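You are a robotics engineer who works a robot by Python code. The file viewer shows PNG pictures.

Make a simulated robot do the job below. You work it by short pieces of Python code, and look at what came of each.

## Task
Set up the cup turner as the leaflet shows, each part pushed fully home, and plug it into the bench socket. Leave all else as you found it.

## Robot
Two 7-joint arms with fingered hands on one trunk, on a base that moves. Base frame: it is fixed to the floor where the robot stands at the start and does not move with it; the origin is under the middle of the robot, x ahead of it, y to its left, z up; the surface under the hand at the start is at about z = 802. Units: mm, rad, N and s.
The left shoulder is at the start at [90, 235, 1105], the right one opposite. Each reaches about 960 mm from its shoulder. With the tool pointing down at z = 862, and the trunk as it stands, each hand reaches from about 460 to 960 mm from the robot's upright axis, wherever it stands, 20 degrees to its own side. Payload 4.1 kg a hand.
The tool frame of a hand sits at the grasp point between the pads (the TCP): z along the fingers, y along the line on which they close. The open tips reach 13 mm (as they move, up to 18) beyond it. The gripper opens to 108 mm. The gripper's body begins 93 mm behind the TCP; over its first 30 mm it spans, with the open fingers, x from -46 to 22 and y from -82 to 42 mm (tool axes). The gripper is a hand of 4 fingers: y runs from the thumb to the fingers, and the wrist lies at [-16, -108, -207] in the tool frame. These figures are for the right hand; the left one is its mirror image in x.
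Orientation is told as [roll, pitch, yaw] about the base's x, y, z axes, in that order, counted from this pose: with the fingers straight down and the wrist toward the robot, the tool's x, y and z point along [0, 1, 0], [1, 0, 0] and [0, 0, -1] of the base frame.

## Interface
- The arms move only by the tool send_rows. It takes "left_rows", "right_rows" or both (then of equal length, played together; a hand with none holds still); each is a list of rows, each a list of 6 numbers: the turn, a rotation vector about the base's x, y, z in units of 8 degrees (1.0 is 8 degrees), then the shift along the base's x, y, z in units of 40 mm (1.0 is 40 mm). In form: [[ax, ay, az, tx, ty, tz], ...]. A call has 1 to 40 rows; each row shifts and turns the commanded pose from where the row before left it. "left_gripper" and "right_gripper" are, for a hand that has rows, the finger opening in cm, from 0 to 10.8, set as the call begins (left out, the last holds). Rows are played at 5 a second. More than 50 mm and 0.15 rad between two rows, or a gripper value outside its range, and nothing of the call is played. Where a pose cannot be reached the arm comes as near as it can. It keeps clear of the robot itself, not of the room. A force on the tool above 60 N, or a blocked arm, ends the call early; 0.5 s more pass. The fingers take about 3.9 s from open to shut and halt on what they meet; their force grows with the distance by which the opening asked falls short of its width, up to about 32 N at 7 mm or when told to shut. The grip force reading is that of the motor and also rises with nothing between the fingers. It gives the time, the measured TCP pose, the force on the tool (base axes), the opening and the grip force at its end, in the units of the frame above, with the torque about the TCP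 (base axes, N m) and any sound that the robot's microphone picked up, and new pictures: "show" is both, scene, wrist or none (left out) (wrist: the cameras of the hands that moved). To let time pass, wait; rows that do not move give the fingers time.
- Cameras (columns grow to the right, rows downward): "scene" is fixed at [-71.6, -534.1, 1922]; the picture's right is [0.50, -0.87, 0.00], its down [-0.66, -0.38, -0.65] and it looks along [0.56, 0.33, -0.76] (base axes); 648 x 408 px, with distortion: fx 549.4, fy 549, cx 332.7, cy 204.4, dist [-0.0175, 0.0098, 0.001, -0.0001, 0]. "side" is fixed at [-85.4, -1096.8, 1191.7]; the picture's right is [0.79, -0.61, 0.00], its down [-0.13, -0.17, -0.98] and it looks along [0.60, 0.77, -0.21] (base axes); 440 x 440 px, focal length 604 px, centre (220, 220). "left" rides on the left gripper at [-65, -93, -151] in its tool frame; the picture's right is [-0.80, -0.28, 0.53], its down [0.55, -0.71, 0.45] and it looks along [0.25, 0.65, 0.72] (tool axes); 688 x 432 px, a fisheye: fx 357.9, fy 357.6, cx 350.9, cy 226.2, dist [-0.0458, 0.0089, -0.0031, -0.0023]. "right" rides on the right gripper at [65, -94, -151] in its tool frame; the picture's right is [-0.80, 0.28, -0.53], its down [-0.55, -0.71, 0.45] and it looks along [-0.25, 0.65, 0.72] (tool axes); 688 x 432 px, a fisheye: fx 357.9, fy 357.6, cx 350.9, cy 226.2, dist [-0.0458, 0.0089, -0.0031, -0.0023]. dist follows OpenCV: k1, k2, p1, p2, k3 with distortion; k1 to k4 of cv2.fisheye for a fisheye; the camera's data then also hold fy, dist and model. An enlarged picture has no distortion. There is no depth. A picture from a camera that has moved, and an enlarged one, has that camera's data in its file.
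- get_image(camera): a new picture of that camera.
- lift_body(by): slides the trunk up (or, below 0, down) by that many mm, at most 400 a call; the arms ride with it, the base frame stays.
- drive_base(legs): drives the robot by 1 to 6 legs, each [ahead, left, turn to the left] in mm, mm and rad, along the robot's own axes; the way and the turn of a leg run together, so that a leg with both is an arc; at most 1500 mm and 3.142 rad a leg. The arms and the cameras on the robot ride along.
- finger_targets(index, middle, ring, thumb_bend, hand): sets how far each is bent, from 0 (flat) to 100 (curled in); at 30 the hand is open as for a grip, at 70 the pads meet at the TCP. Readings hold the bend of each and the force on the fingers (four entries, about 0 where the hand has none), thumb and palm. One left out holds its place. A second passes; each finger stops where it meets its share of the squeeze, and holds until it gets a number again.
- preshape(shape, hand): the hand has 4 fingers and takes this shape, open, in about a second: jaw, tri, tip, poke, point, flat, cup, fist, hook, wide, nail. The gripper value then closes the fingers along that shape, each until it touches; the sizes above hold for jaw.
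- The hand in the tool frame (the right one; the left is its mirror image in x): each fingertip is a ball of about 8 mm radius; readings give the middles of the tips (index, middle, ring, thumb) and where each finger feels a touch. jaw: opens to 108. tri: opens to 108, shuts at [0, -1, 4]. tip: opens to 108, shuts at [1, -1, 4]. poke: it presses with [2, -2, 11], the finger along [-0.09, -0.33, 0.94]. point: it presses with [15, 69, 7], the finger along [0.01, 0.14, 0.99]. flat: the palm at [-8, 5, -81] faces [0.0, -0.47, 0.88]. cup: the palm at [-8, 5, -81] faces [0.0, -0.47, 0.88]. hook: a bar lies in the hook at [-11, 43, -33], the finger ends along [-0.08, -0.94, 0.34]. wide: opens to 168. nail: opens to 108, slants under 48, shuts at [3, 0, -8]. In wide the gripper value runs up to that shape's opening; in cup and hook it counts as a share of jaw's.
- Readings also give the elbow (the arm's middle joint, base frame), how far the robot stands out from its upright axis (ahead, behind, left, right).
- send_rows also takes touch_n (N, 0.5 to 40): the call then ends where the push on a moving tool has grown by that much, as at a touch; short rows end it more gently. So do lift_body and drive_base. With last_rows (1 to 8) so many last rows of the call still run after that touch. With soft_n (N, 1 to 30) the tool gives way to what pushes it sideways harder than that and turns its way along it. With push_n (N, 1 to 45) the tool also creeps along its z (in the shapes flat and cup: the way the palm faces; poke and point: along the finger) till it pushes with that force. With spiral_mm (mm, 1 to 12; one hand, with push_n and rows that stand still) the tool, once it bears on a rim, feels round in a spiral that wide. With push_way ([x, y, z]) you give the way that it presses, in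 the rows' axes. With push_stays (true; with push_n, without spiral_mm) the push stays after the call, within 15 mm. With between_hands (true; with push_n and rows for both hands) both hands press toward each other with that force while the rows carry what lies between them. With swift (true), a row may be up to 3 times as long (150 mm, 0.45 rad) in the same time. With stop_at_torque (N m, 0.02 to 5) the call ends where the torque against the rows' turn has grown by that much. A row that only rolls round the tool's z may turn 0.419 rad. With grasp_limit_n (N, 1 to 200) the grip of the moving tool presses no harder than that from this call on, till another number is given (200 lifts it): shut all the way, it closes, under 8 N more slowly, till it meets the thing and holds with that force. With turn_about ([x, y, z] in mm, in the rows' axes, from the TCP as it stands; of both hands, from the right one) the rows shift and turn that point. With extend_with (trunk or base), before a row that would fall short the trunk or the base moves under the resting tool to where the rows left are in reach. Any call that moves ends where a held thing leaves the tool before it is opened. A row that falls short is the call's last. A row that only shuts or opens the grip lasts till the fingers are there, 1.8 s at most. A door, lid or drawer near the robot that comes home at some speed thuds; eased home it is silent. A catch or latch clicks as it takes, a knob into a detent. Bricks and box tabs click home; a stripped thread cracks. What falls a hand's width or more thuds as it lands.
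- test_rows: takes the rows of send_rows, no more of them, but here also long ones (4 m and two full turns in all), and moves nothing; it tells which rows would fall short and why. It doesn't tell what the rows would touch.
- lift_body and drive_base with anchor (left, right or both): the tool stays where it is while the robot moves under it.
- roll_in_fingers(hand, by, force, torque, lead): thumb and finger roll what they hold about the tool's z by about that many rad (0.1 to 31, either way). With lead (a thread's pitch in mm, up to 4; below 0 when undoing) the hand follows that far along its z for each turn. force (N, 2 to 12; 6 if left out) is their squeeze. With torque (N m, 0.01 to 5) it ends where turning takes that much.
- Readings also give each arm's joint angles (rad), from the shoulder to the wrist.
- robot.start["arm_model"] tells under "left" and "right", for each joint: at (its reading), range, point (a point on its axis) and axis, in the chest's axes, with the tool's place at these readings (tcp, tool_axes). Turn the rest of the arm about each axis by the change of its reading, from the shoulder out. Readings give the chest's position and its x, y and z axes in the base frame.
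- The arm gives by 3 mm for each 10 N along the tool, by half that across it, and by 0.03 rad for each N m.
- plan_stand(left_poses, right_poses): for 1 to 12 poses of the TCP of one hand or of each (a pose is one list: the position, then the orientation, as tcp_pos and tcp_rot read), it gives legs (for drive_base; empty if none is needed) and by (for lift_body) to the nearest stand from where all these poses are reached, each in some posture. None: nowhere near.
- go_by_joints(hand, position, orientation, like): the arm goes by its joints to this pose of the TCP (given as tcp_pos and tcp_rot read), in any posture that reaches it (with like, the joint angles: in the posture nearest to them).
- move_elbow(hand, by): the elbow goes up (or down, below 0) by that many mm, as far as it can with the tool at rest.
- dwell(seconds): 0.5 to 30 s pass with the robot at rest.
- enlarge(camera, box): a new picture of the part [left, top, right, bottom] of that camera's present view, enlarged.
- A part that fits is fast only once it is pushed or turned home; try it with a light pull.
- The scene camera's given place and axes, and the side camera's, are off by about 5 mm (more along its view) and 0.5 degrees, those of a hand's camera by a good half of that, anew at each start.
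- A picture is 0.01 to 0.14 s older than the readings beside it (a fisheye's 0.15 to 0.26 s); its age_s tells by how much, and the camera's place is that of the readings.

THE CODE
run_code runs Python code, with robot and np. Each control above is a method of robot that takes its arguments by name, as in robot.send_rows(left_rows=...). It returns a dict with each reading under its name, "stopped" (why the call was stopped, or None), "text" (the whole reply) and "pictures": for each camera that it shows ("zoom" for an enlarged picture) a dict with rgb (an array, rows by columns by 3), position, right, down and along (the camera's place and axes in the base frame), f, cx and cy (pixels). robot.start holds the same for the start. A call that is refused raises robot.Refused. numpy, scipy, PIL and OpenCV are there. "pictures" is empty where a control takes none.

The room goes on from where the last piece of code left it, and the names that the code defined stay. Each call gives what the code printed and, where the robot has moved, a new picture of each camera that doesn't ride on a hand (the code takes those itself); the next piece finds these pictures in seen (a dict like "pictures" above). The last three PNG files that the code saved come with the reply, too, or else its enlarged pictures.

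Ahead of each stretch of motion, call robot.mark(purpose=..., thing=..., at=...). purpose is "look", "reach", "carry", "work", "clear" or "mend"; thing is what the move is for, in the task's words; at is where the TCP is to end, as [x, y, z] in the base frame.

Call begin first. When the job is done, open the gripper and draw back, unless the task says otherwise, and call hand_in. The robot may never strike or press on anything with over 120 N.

Request:
begin()

```text
The code runs in /workdir/runs/start0.
clock: 0.0
left_tcp_pos: [616.5, 273.6, 1081.2]
left_tcp_rot: [0.0, 0.0, -0.001]
left_wrist_force: [-0.1, -0.7, 0.4]
left_wrist_torque: [-0.02, -0.01, -0.02]
left_grip_width: 107.7
left_grip_force: 0.2
left_shape: jaw
left_bend: [30.0, 30.0, 30.0, 30.0]
left_finger forces: [0.0, 0.1, 0.0, 0.0, 0.0, 0.1]
left_fingertips: [[-8.8, 61.0, 4.1], [10.6, 60.7, 4.1], [28.1, 62.6, -0.1], [6.7, -61.4, 1.6]]
left_joint angles: [1.168, 1.197, -0.586, 2.147, 1.234, -1.707, 1.073]
left_elbow: [332.1, 532.6, 1114.7]
right_tcp_pos: [615.4, -245.5, 1001.4]
right_tcp_rot: [0.001, 0.0, 0.0]
right_wrist_force: [0.8, -0.2, 0.3]
right_wrist_torque: [0.0, 0.03, -0.01]
right_grip_width: 107.8
right_grip_force: 0.2
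right_shape: jaw
right_bend: [30.0, 30.0, 30.0, 30.0]
right_finger forces: [0.0, 0.0, 0.0, 0.0, 0.0, 0.0]
right_fingertips: [[9.3, 61.1, 3.4], [-9.9, 62.0, 4.4], [-28.8, 61.9, 0.1], [-7.5, -60.7, 1.4]]
right_joint angles: [1.126, 1.164, -0.611, 1.869, -1.988, 1.571, -2.318]
right_elbow: [336.5, -529.1, 1100.5]
trunk travel left (down, up): [-599.0, 341.0]
robot x, y, heading: [4.3, 0.1, -0.0]
stands out: [698.0, 289.0, 610.0, 611.0]
chest position: [5.2, 0.0, 1091.8]
chest axes: [[1.0, 0.0, -0.0041], [0.0, 1.0, 0.0], [0.0041, 0.0, 1.0]]
at 0 s; pictures: scene, side
```

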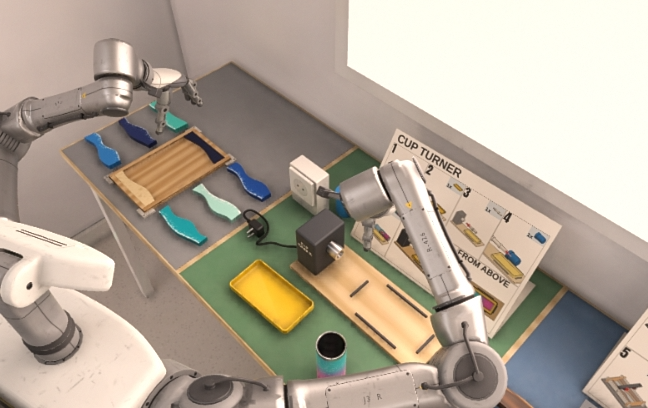

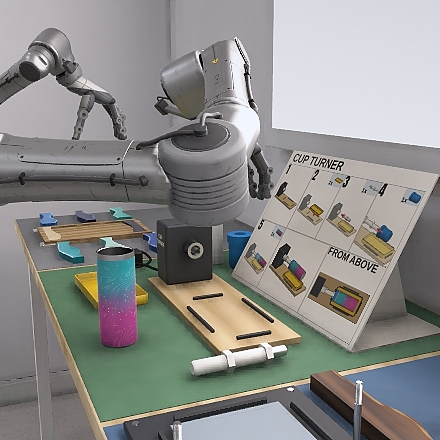

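```python
from PIL import Image
def sv(p,name): Image.fromarray(p['rgb']).save(name)
r=robot.enlarge(camera='side',box=[230,140,440,360]); z1=r['pictures']['zoom']; sv(z1,'a.png'); print(z1['rgb'].shape, r['text'])
r=robot.enlarge(camera='side',box=[70,200,310,400]); z2=r['pictures']['zoom']; sv(z2,'b.png')
r=robot.enlarge(camera='scene',box=[210,140,450,400]); z3=r['pictures']['zoom']; sv(z3,'c.png')
print(robot.start.keys()); print({k:v for k,v in z3.items() if k!='rgb'})
print(robot.start['arm_model'])
```

```text
(440, 440, 3) 2.00 times; it has an f, cx and cy of its own
dict_keys(['stopped', 'text', 'clock', 'left_tcp_pos', 'left_tcp_rot', 'left_wrist_force', 'left_wrist_torque', 'left_grip_width', 'left_grip_force', 'left_shape', 'left_bend', 'left_finger forces', 'left_fingertips', 'left_joint angles', 'left_elbow', 'right_tcp_pos', 'right_tcp_rot', 'right_wrist_force', 'right_wrist_torque', 'right_grip_width', 'right_grip_force', 'right_shape', 'right_bend', 'right_finger forces', 'right_fingertips', 'right_joint angles', 'right_elbow', 'trunk travel left (down, up)', 'robot x, y, heading', 'stands out', 'chest position', 'chest axes', 'pictures', 'arm_model'])
{'position': array([ -71.6, -534.1, 1922. ]), 'right': array([ 0.5008, -0.8656,  0.    ]), 'down': array([-0.6576, -0.3804, -0.6503]), 'along': array([ 0.5628,  0.3256, -0.7597]), 'f': 865.7, 'cx': 328.2, 'cy': 101.6, 'age_s': 0.025}
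{'left': {'at': [1.16797, 1.19712, -0.58608, 2.1471, 1.23342, -1.70746, 1.0732], 'range': [[-1.15192, 2.96706], [-0.40143, 2.56563], [-2.56563, 2.56563], [0.03491, 2.51327], [-2.86234, 2.86234], [-2.00713, 2.00713], [-3.00197, 3.00197]], 'point': [[65.5, 165.7, 0.6], [85.5, 235.3, 13.3], [151.4, 329.4, 13.3], [328.0, 532.9, 28.0], [386.5, 453.9, 77.9], [497.8, 289.6, 201.4], [531.2, 289.6, 157.7]], 'axis': [[0.0012, -0.9553, -0.2955], [0.3884, -0.2719, 0.8805], [-0.574, -0.8189, 0.0003], [0.3857, -0.2707, -0.882], [-0.2929, 0.8706, -0.3953], [-0.6979, -0.4773, -0.534], [-0.6076, -0.0001, 0.7943]], 'slides': [False, False, False, False, False, False, False], 'tcp': [607.5, 273.4, -4.7], 'tool_axes': [[-0.0001, 1.0, 0.0001], [1.0, 0.0001, 0.0072], [0.0072, 0.0001, -1.0]]}, 'right': {'at': [1.12574, 1.16466, -0.61017, 1.86977, -1.98723, 1.57167, -2.31815], 'range': [[-1.15192, 2.96706], [-0.40143, 2.56563], [-2.56563, 2.56563], [0.03491, 2.51327], [-2.86234, 2.86234], [-2.00713, 2.00713], [-3.00197, 3.00197]], 'point': [[65.5, -165.7, 0.6], [85.1, -235.6, 12.5], [152.4, -328.6, 7.9], [332.9, -529.2, 10.6], [414.4, -471.2, 57.0], [497.4, -262.3, 120.8], [530.8, -262.2, 77.1]], 'axis': [[-0.0012, -0.9553, 0.2955], [-0.4269, -0.2667, -0.8641], [0.5858, -0.8095, -0.0396], [-0.32, -0.2759, 0.9064], [0.539, 0.7337, 0.4136], [-0.5831, 0.6794, -0.4454], [0.6074, 0.0005, -0.7944]], 'slides': [False, False, False, False, False, False, False], 'tcp': [607.1, -246.0, -85.4], 'tool_axes': [[-0.0005, 1.0, 0.0002], [1.0, 0.0005, 0.007], [0.007, 0.0002, -1.0]]}}
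at 0 s; pictures: a.png, b.png, c.png
```

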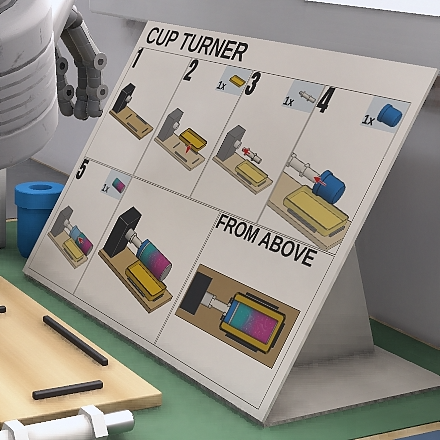

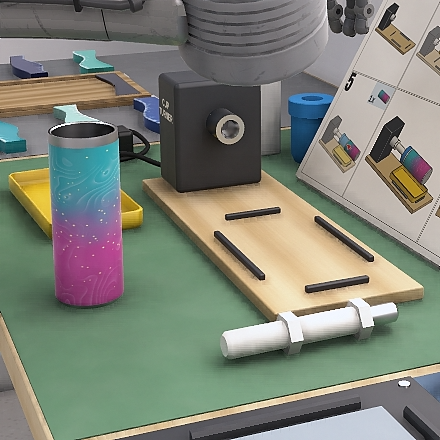

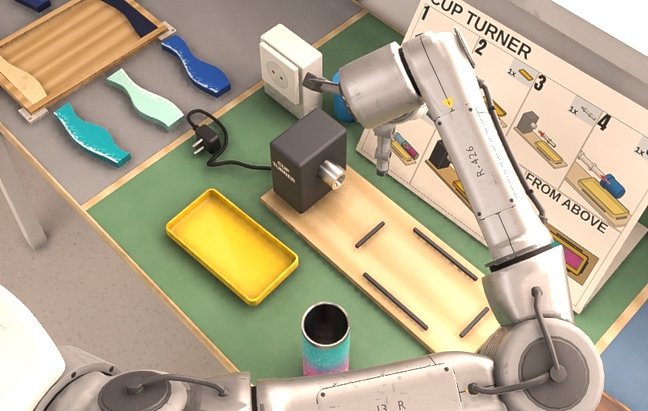

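```python
def zoom(cam,box,name,up=2):
    r=robot.enlarge(camera=cam,box=box); z=r['pictures']['zoom']
    im=Image.fromarray(z['rgb']); im=im.resize((im.width*up,im.height*up),Image.LANCZOS); im.save(name); return z
z=zoom('side',[275,160,355,240],'a.png')
z=zoom('side',[320,170,400,250],'b.png')
z=zoom('side',[345,180,430,265],'c.png')
```

```text
at 0 s; pictures: a.png, b.png, c.png
```

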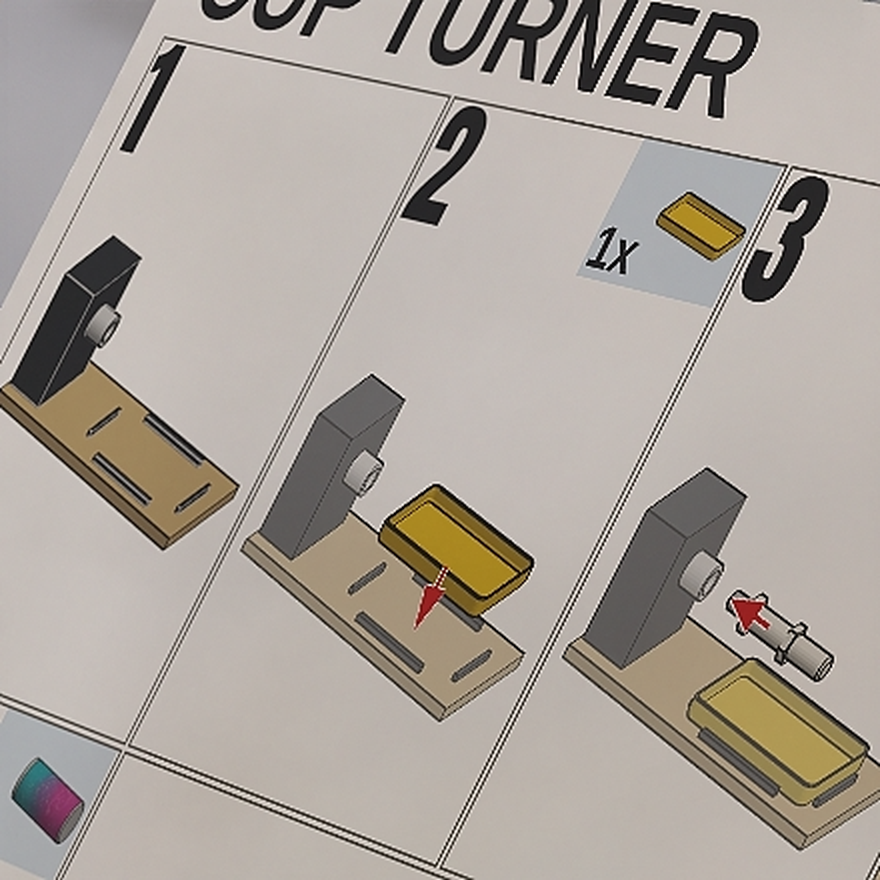

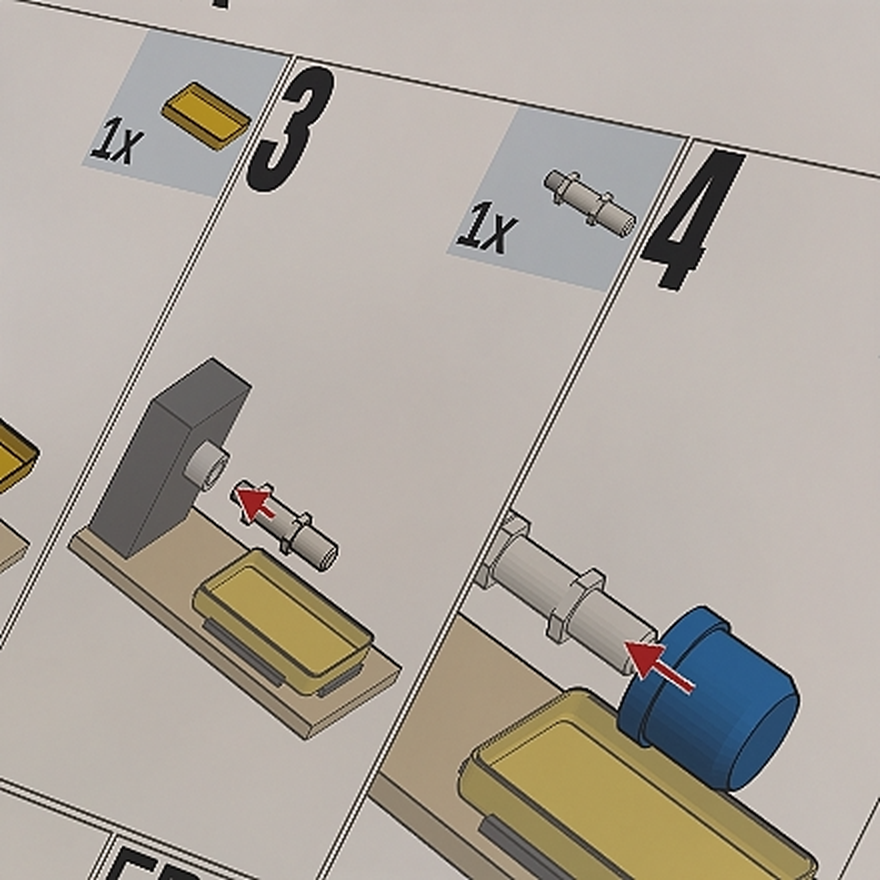

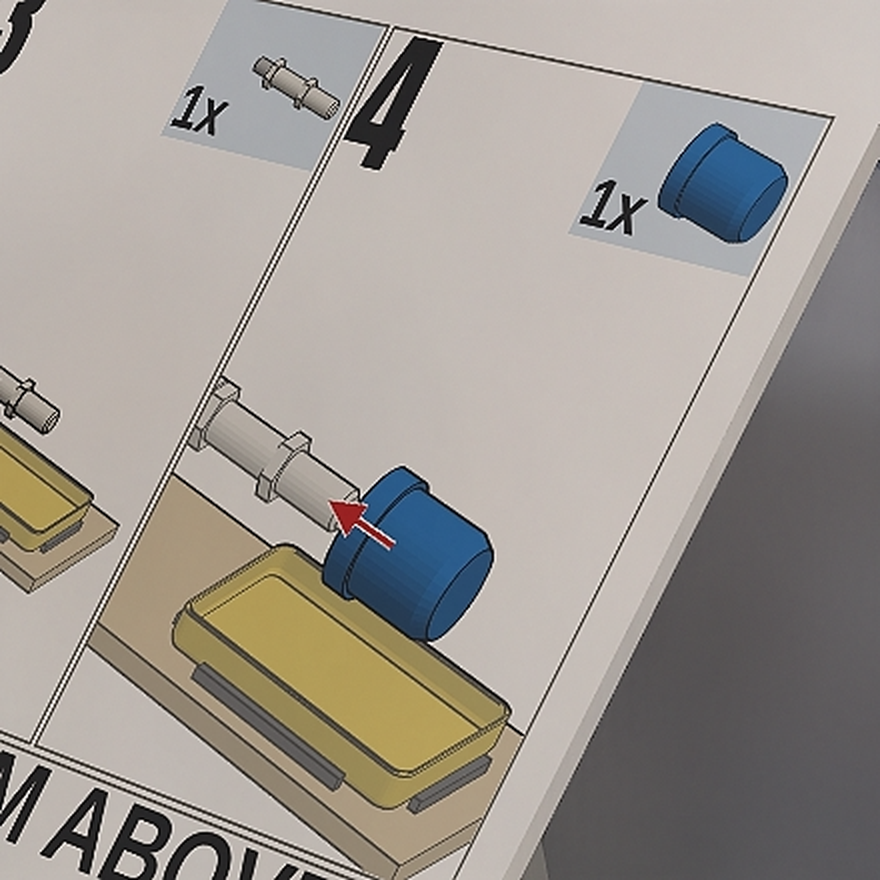

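```python
z=zoom('side',[235,215,315,295],'a.png')
z=zoom('side',[298,243,383,328],'b.png')
z=zoom('side',[260,230,335,305],'c.png')
```

```text
at 0 s; pictures: a.png, b.png, c.png
```

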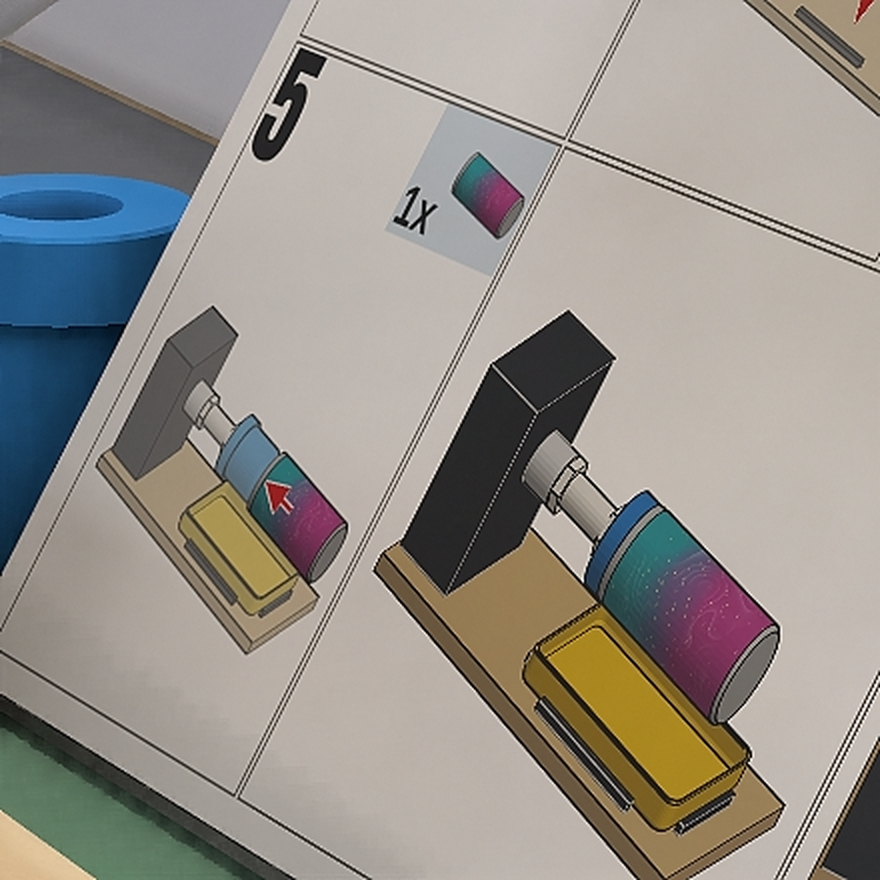

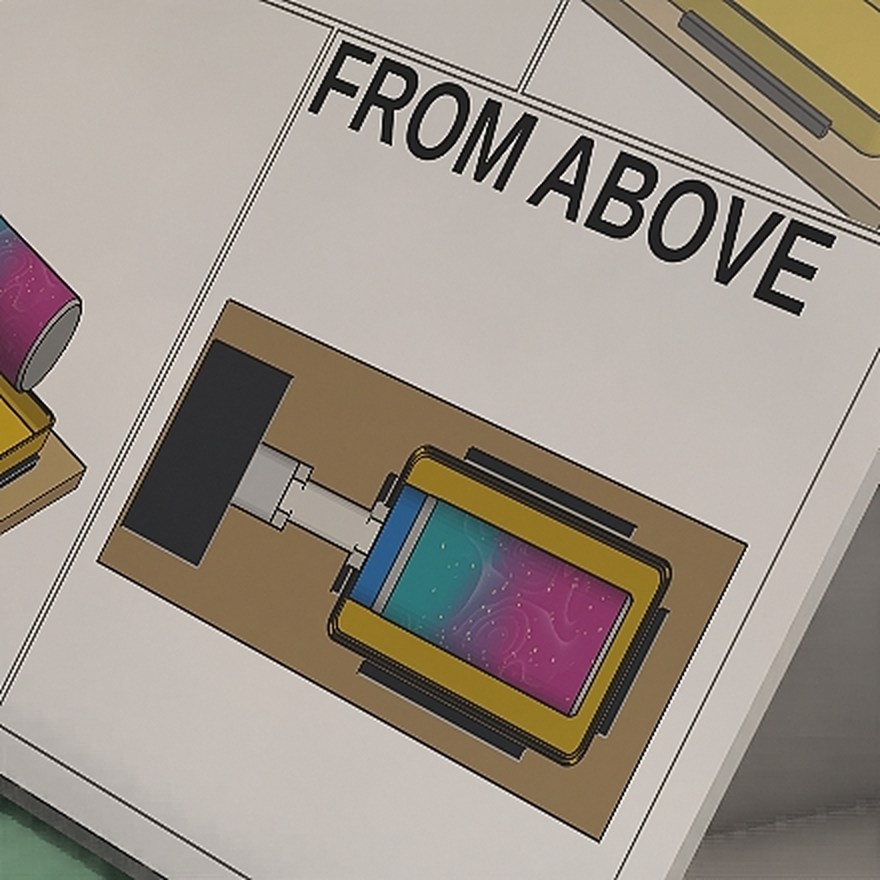

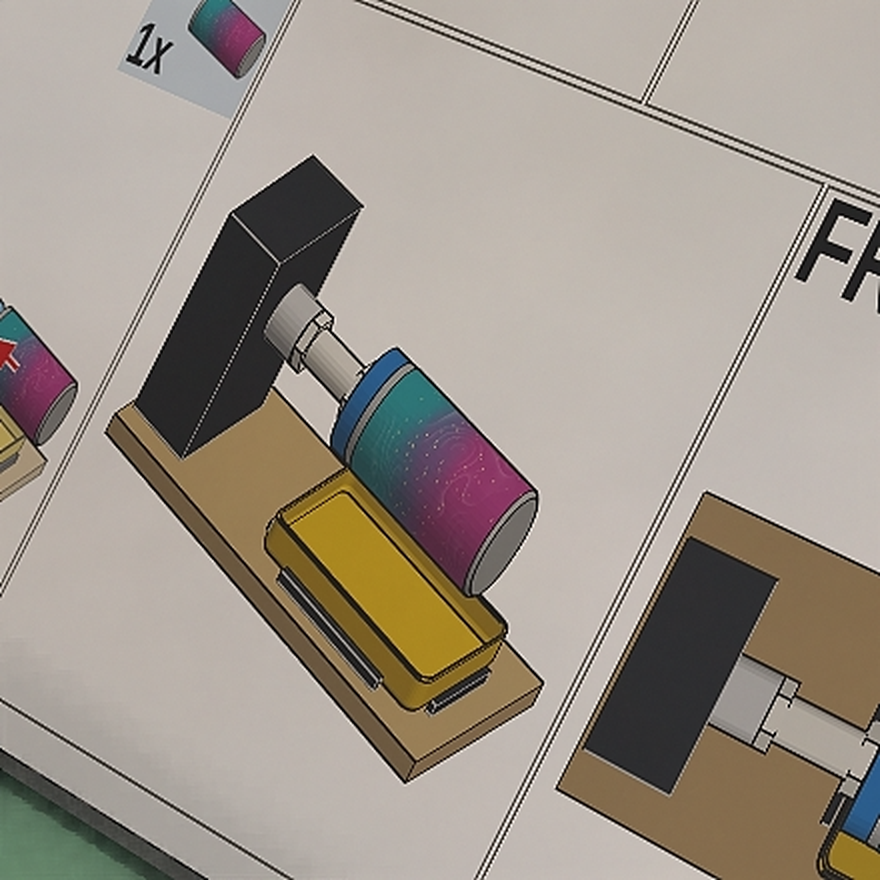

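```python
def cam(c,name,up=2):
    p=robot.get_image(camera=c)['pictures'][c]
    im=Image.fromarray(p['rgb']); im=im.resize((im.width*up,im.height*up),Image.LANCZOS); im.save(name); return p
pl0=cam('left','a.png'); pr0=cam('right','b.png'); ps0=cam('scene','c.png')
print({k:v for k,v in pr0.items() if k!='rgb'});print({k:v for k,v in ps0.items() if k!='rgb'})
```

```text
{'position': array([ 520.5, -180.9, 1152.3]), 'right': array([ 0.2847, -0.796 ,  0.534 ]), 'down': array([-0.7049, -0.5514, -0.446 ]), 'along': array([ 0.6496, -0.2495, -0.7183]), 'f': 357.9, 'cx': 350.9, 'cy': 226.2, 'fy': 357.6, 'dist': array([-0.0458,  0.0089, -0.0031, -0.0023]), 'model': 'fisheye', 'age_s': 0.187}
{'position': array([ -71.6, -534.1, 1922. ]), 'right': array([ 0.5008, -0.8656,  0.    ]), 'down': array([-0.6576, -0.3804, -0.6503]), 'along': array([ 0.5628,  0.3256, -0.7597]), 'f': 549.4, 'cx': 332.7, 'cy': 204.4, 'fy': 549.0, 'dist': array([-0.0175,  0.0098,  0.001 , -0.0001,  0.    ]), 'model': 'radial', 'age_s': 0.025}
at 0 s; pictures: a.png, b.png, c.png
```

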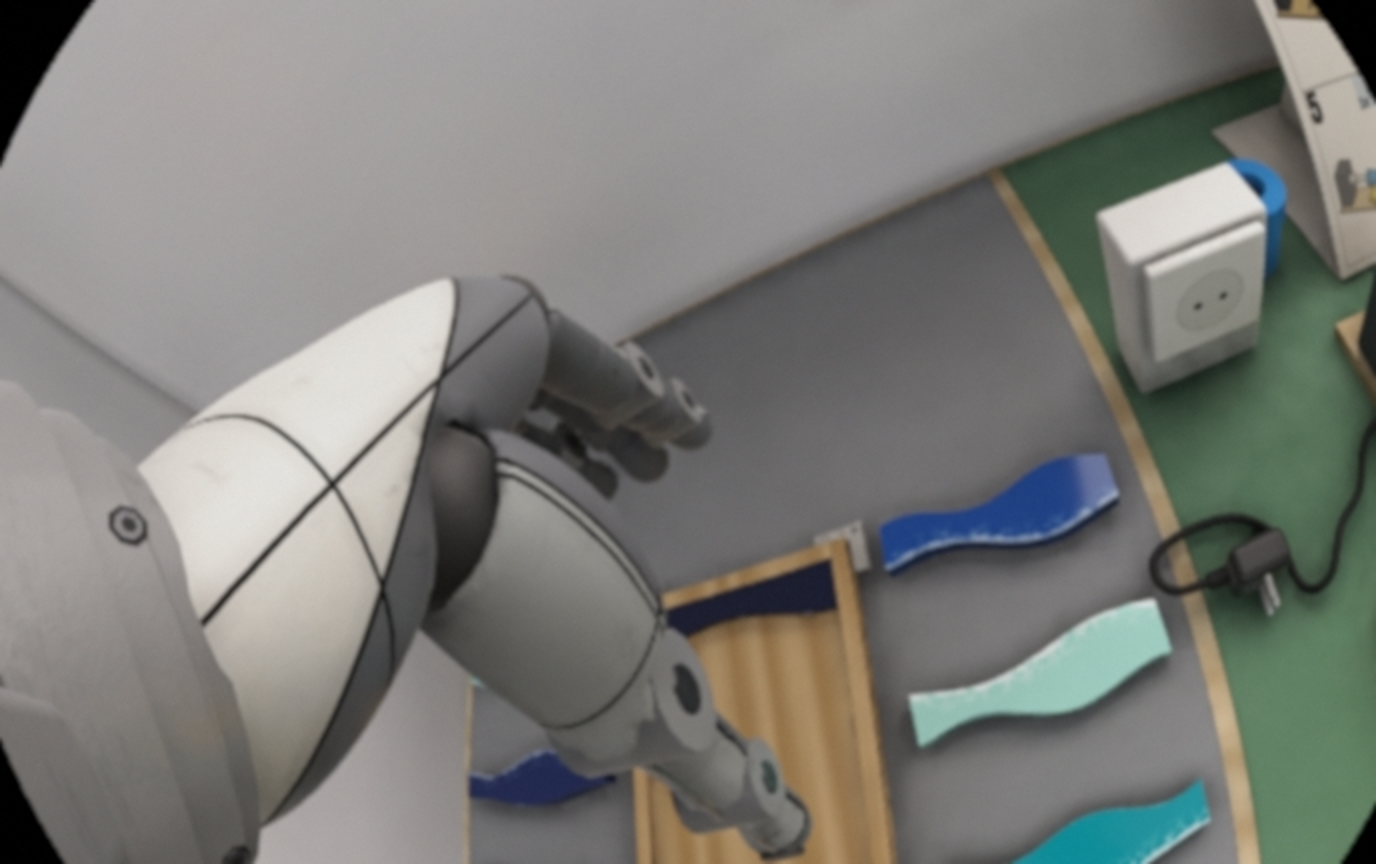

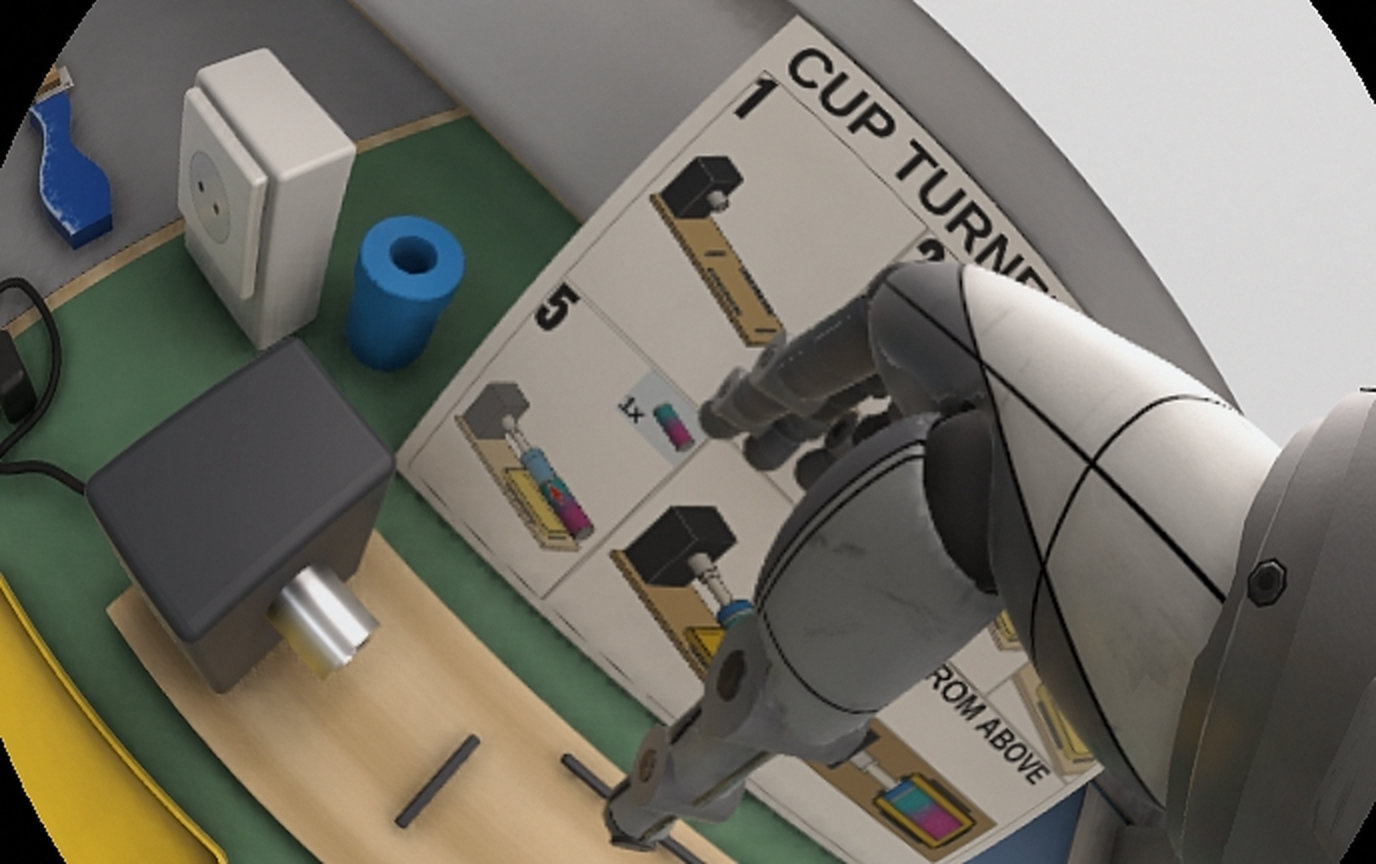

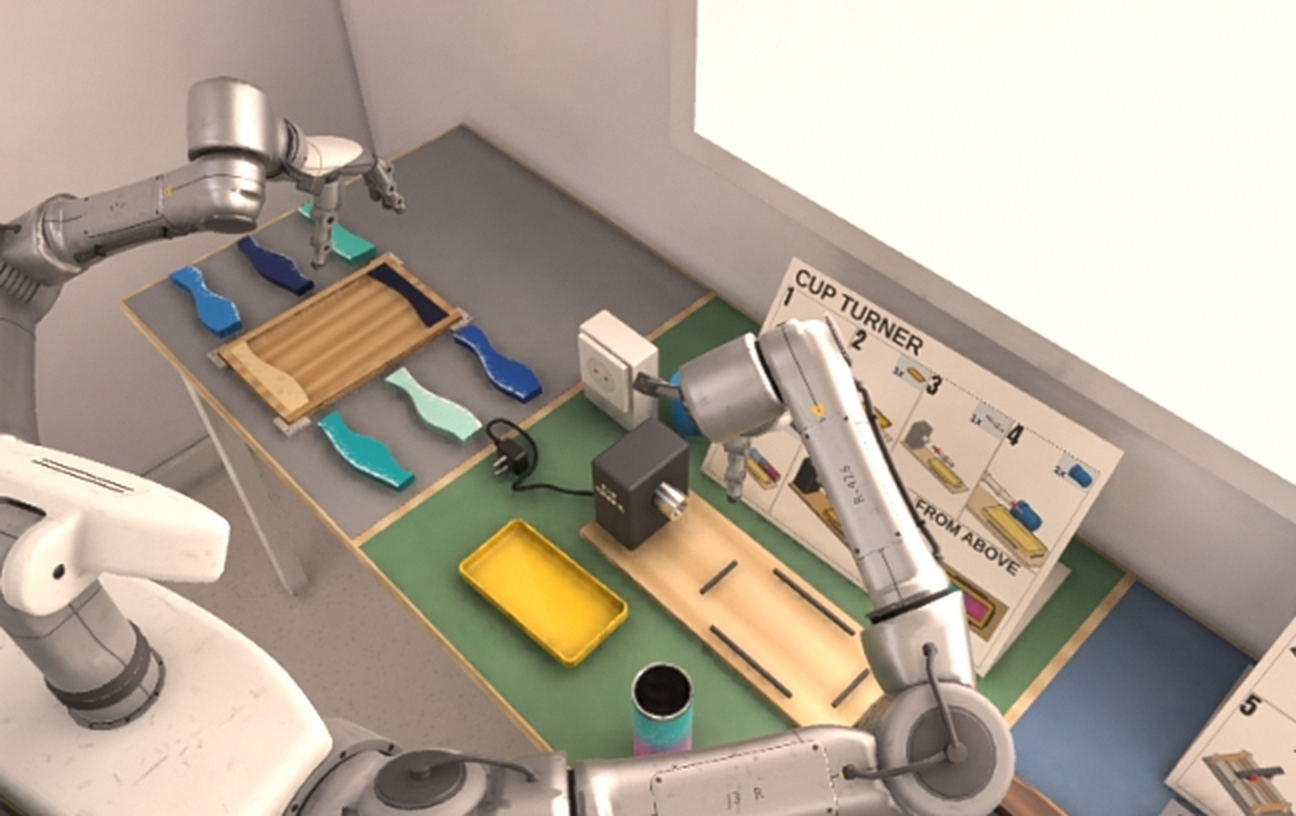

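```python
import cv2
from scipy.spatial.transform import Rotation as Rot, Slerp
from PIL import ImageDraw
np.set_printoptions(precision=2,suppress=True,linewidth=160)
def Kof(p): return np.array([[p['f'],0,p['cx']],[0,p.get('fy',p['f']),p['cy']],[0,0,1.]])
def Rof(p):
    M=np.array([p['right'],p['down'],p['along']],float).T
    U,_,V=np.linalg.svd(M); return U@V
def ray(p,u,v):
    K=Kof(p); m=p.get('model'); pt=np.array([[[u,v]]],float)
    if m=='fisheye': x,y=cv2.fisheye.undistortPoints(pt,K,np.array(p['dist'],float))[0,0]
    elif m=='radial': x,y=cv2.undistortPoints(pt,K,np.array(p['dist'],float))[0,0]
    else: x,y=(u-K[0,2])/K[0,0],(v-K[1,2])/K[1,1]
    d=Rof(p)@np.array([x,y,1.]); return np.array(p['position'],float),d/np.linalg.norm(d)
def proj(p,X):
    X=np.atleast_2d(np.array(X,float)); c=(X-np.array(p['position']))@Rof(p); K=Kof(p); m=p.get('model')
    if m=='fisheye': o=cv2.fisheye.projectPoints(c[:,None,:],np.zeros(3),np.zeros(3),K,np.array(p['dist'],float))[0][:,0]
    elif m=='radial': o=cv2.projectPoints(c,np.zeros(3),np.zeros(3),K,np.array(p['dist'],float))[0][:,0]
    else: o=np.c_[K[0,0]*c[:,0]/c[:,2]+K[0,2],K[1,1]*c[:,1]/c[:,2]+K[1,2]]
    return o
def onz(p,u,v,z):
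    o,d=ray(p,u,v); return o+d*(z-o[2])/d[2]
def tri(*obs):
    A=np.zeros((3,3));b=np.zeros(3);rs=[ray(*o) for o in obs]
    for o,d in rs:
        M=np.eye(3)-np.outer(d,d);A+=M;b+=M@o
    X=np.linalg.solve(A,b)
    return X,[round(float(np.linalg.norm(np.cross(X-o,d))),1) for o,d in rs]
def upscale(p,up):
    q=dict(p); im=Image.fromarray(p['rgb']); im=im.resize((im.width*up,im.height*up),Image.LANCZOS)
    q['rgb']=np.array(im); q['f']=p['f']*up
    if 'fy' in p: q['fy']=p['fy']*up
    q['cx']=p['cx']*up; q['cy']=p['cy']*up
    return q
def Z(c,box,name,up=2,gamma=1.0):
    z=upscale(robot.enlarge(camera=c,box=[int(b) for b in box])['pictures']['zoom'],up); z['cam']=c
    if gamma!=1.0: z['rgb']=(255*(z['rgb']/255.)**gamma).astype(np.uint8)
    if name: Image.fromarray(z['rgb']).save(name)
    return z
def C(c,name,up=2):
    z=upscale(robot.get_image(camera=c)['pictures'][c],up); z['cam']=c
    if name: Image.fromarray(z['rgb']).save(name)
    return z
sc_motor=Z('scene',[270,200,398,281],'a.png')
sd_motor=Z('side',[140,205,230,295],'b.png')
r_motor=Z('right',[20,150,260,370],'c.png')
print({k:v for k,v in r_motor.items() if k!='rgb'}, r_motor['rgb'].shape)
print({k:v for k,v in sd_motor.items() if k!='rgb'})
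```

```text
{'position': array([ 520.5, -180.9, 1152.3]), 'right': array([ 0.28, -0.8 ,  0.53]), 'down': array([-0.7 , -0.55, -0.45]), 'along': array([ 0.65, -0.25, -0.72]), 'f': 1003.0, 'cx': 1637.8, 'cy': 503.0, 'age_s': 0.187, 'cam': 'right'} (1376, 1376, 3)
{'position': array([  -85.4, -1096.8,  1191.7]), 'right': array([ 0.79, -0.61,  0.  ]), 'down': array([-0.13, -0.17, -0.98]), 'along': array([ 0.6 ,  0.77, -0.21]), 'f': 5910.2, 'cx': 782.2, 'cy': 146.6, 'age_s': 0.045, 'cam': 'side'}
at 0 s; pictures: a.png, b.png, c.png
```

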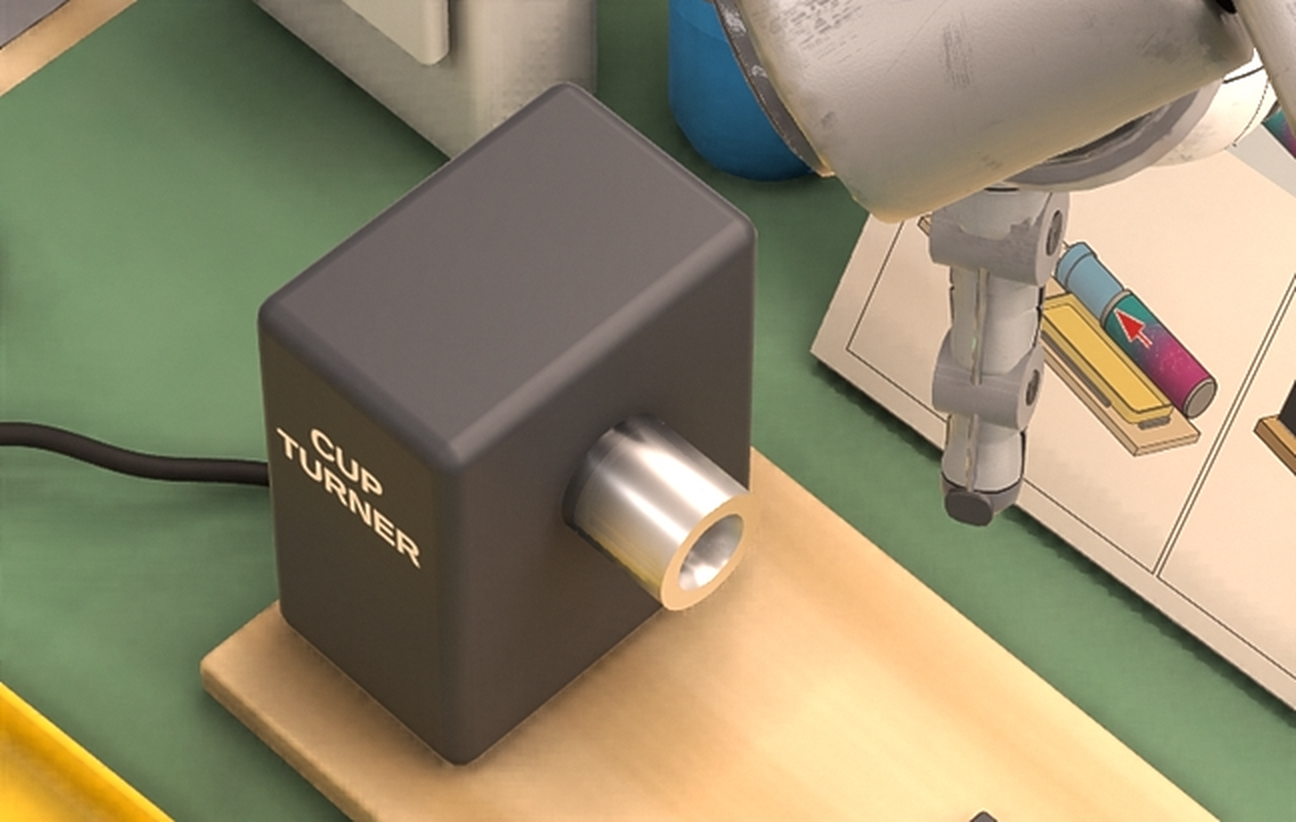

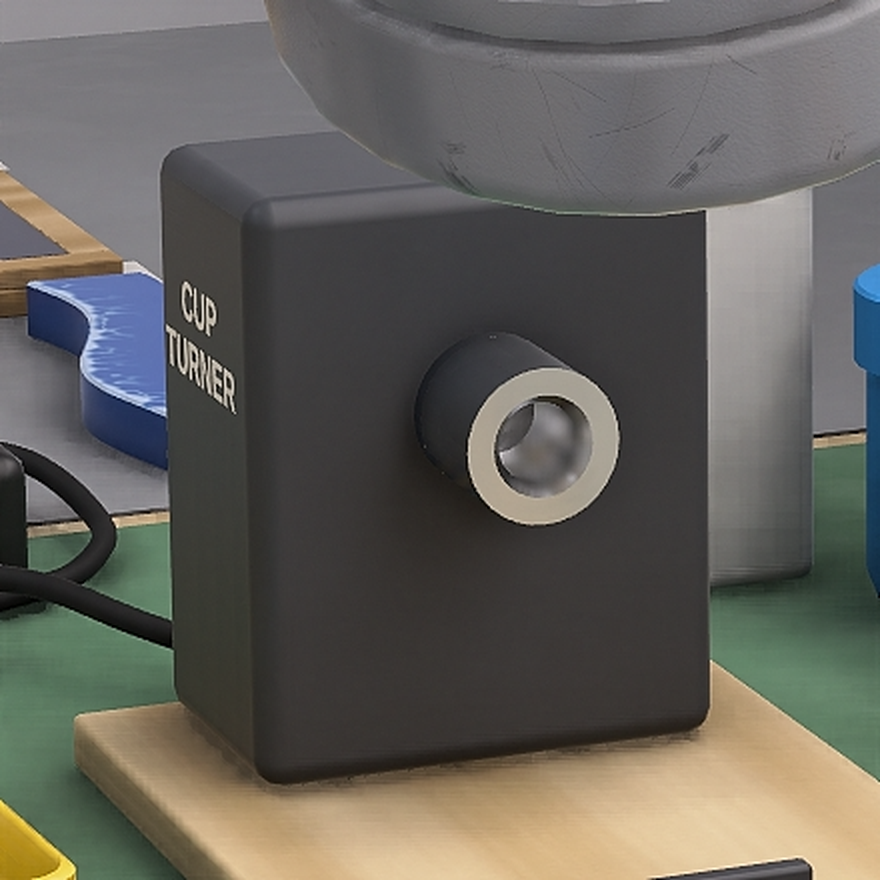

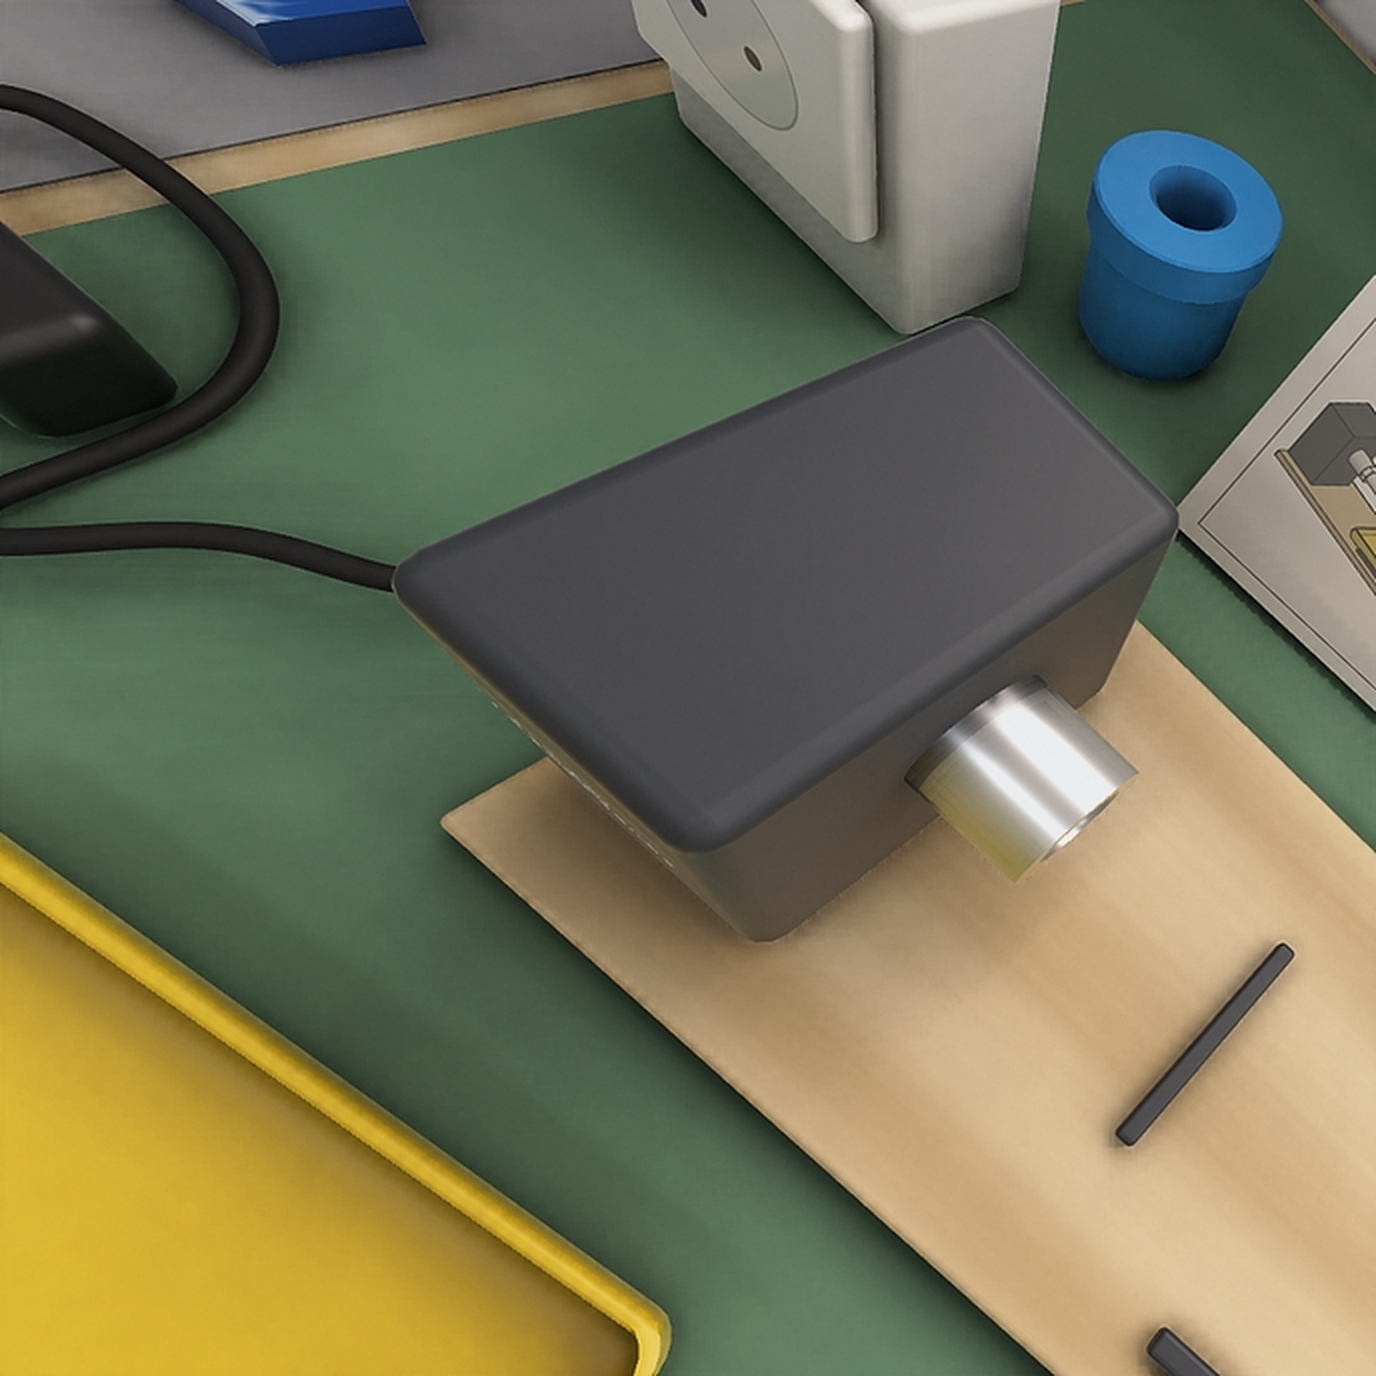

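```python
sc_base=Z('scene',[325,270,475,365],'a.png')
sd_base=Z('side',[180,270,310,400],'b.png',3)
sc_tray=Z('scene',[205,252,345,340],'c.png')
```

```text
at 0 s; pictures: a.png, b.png, c.png
```

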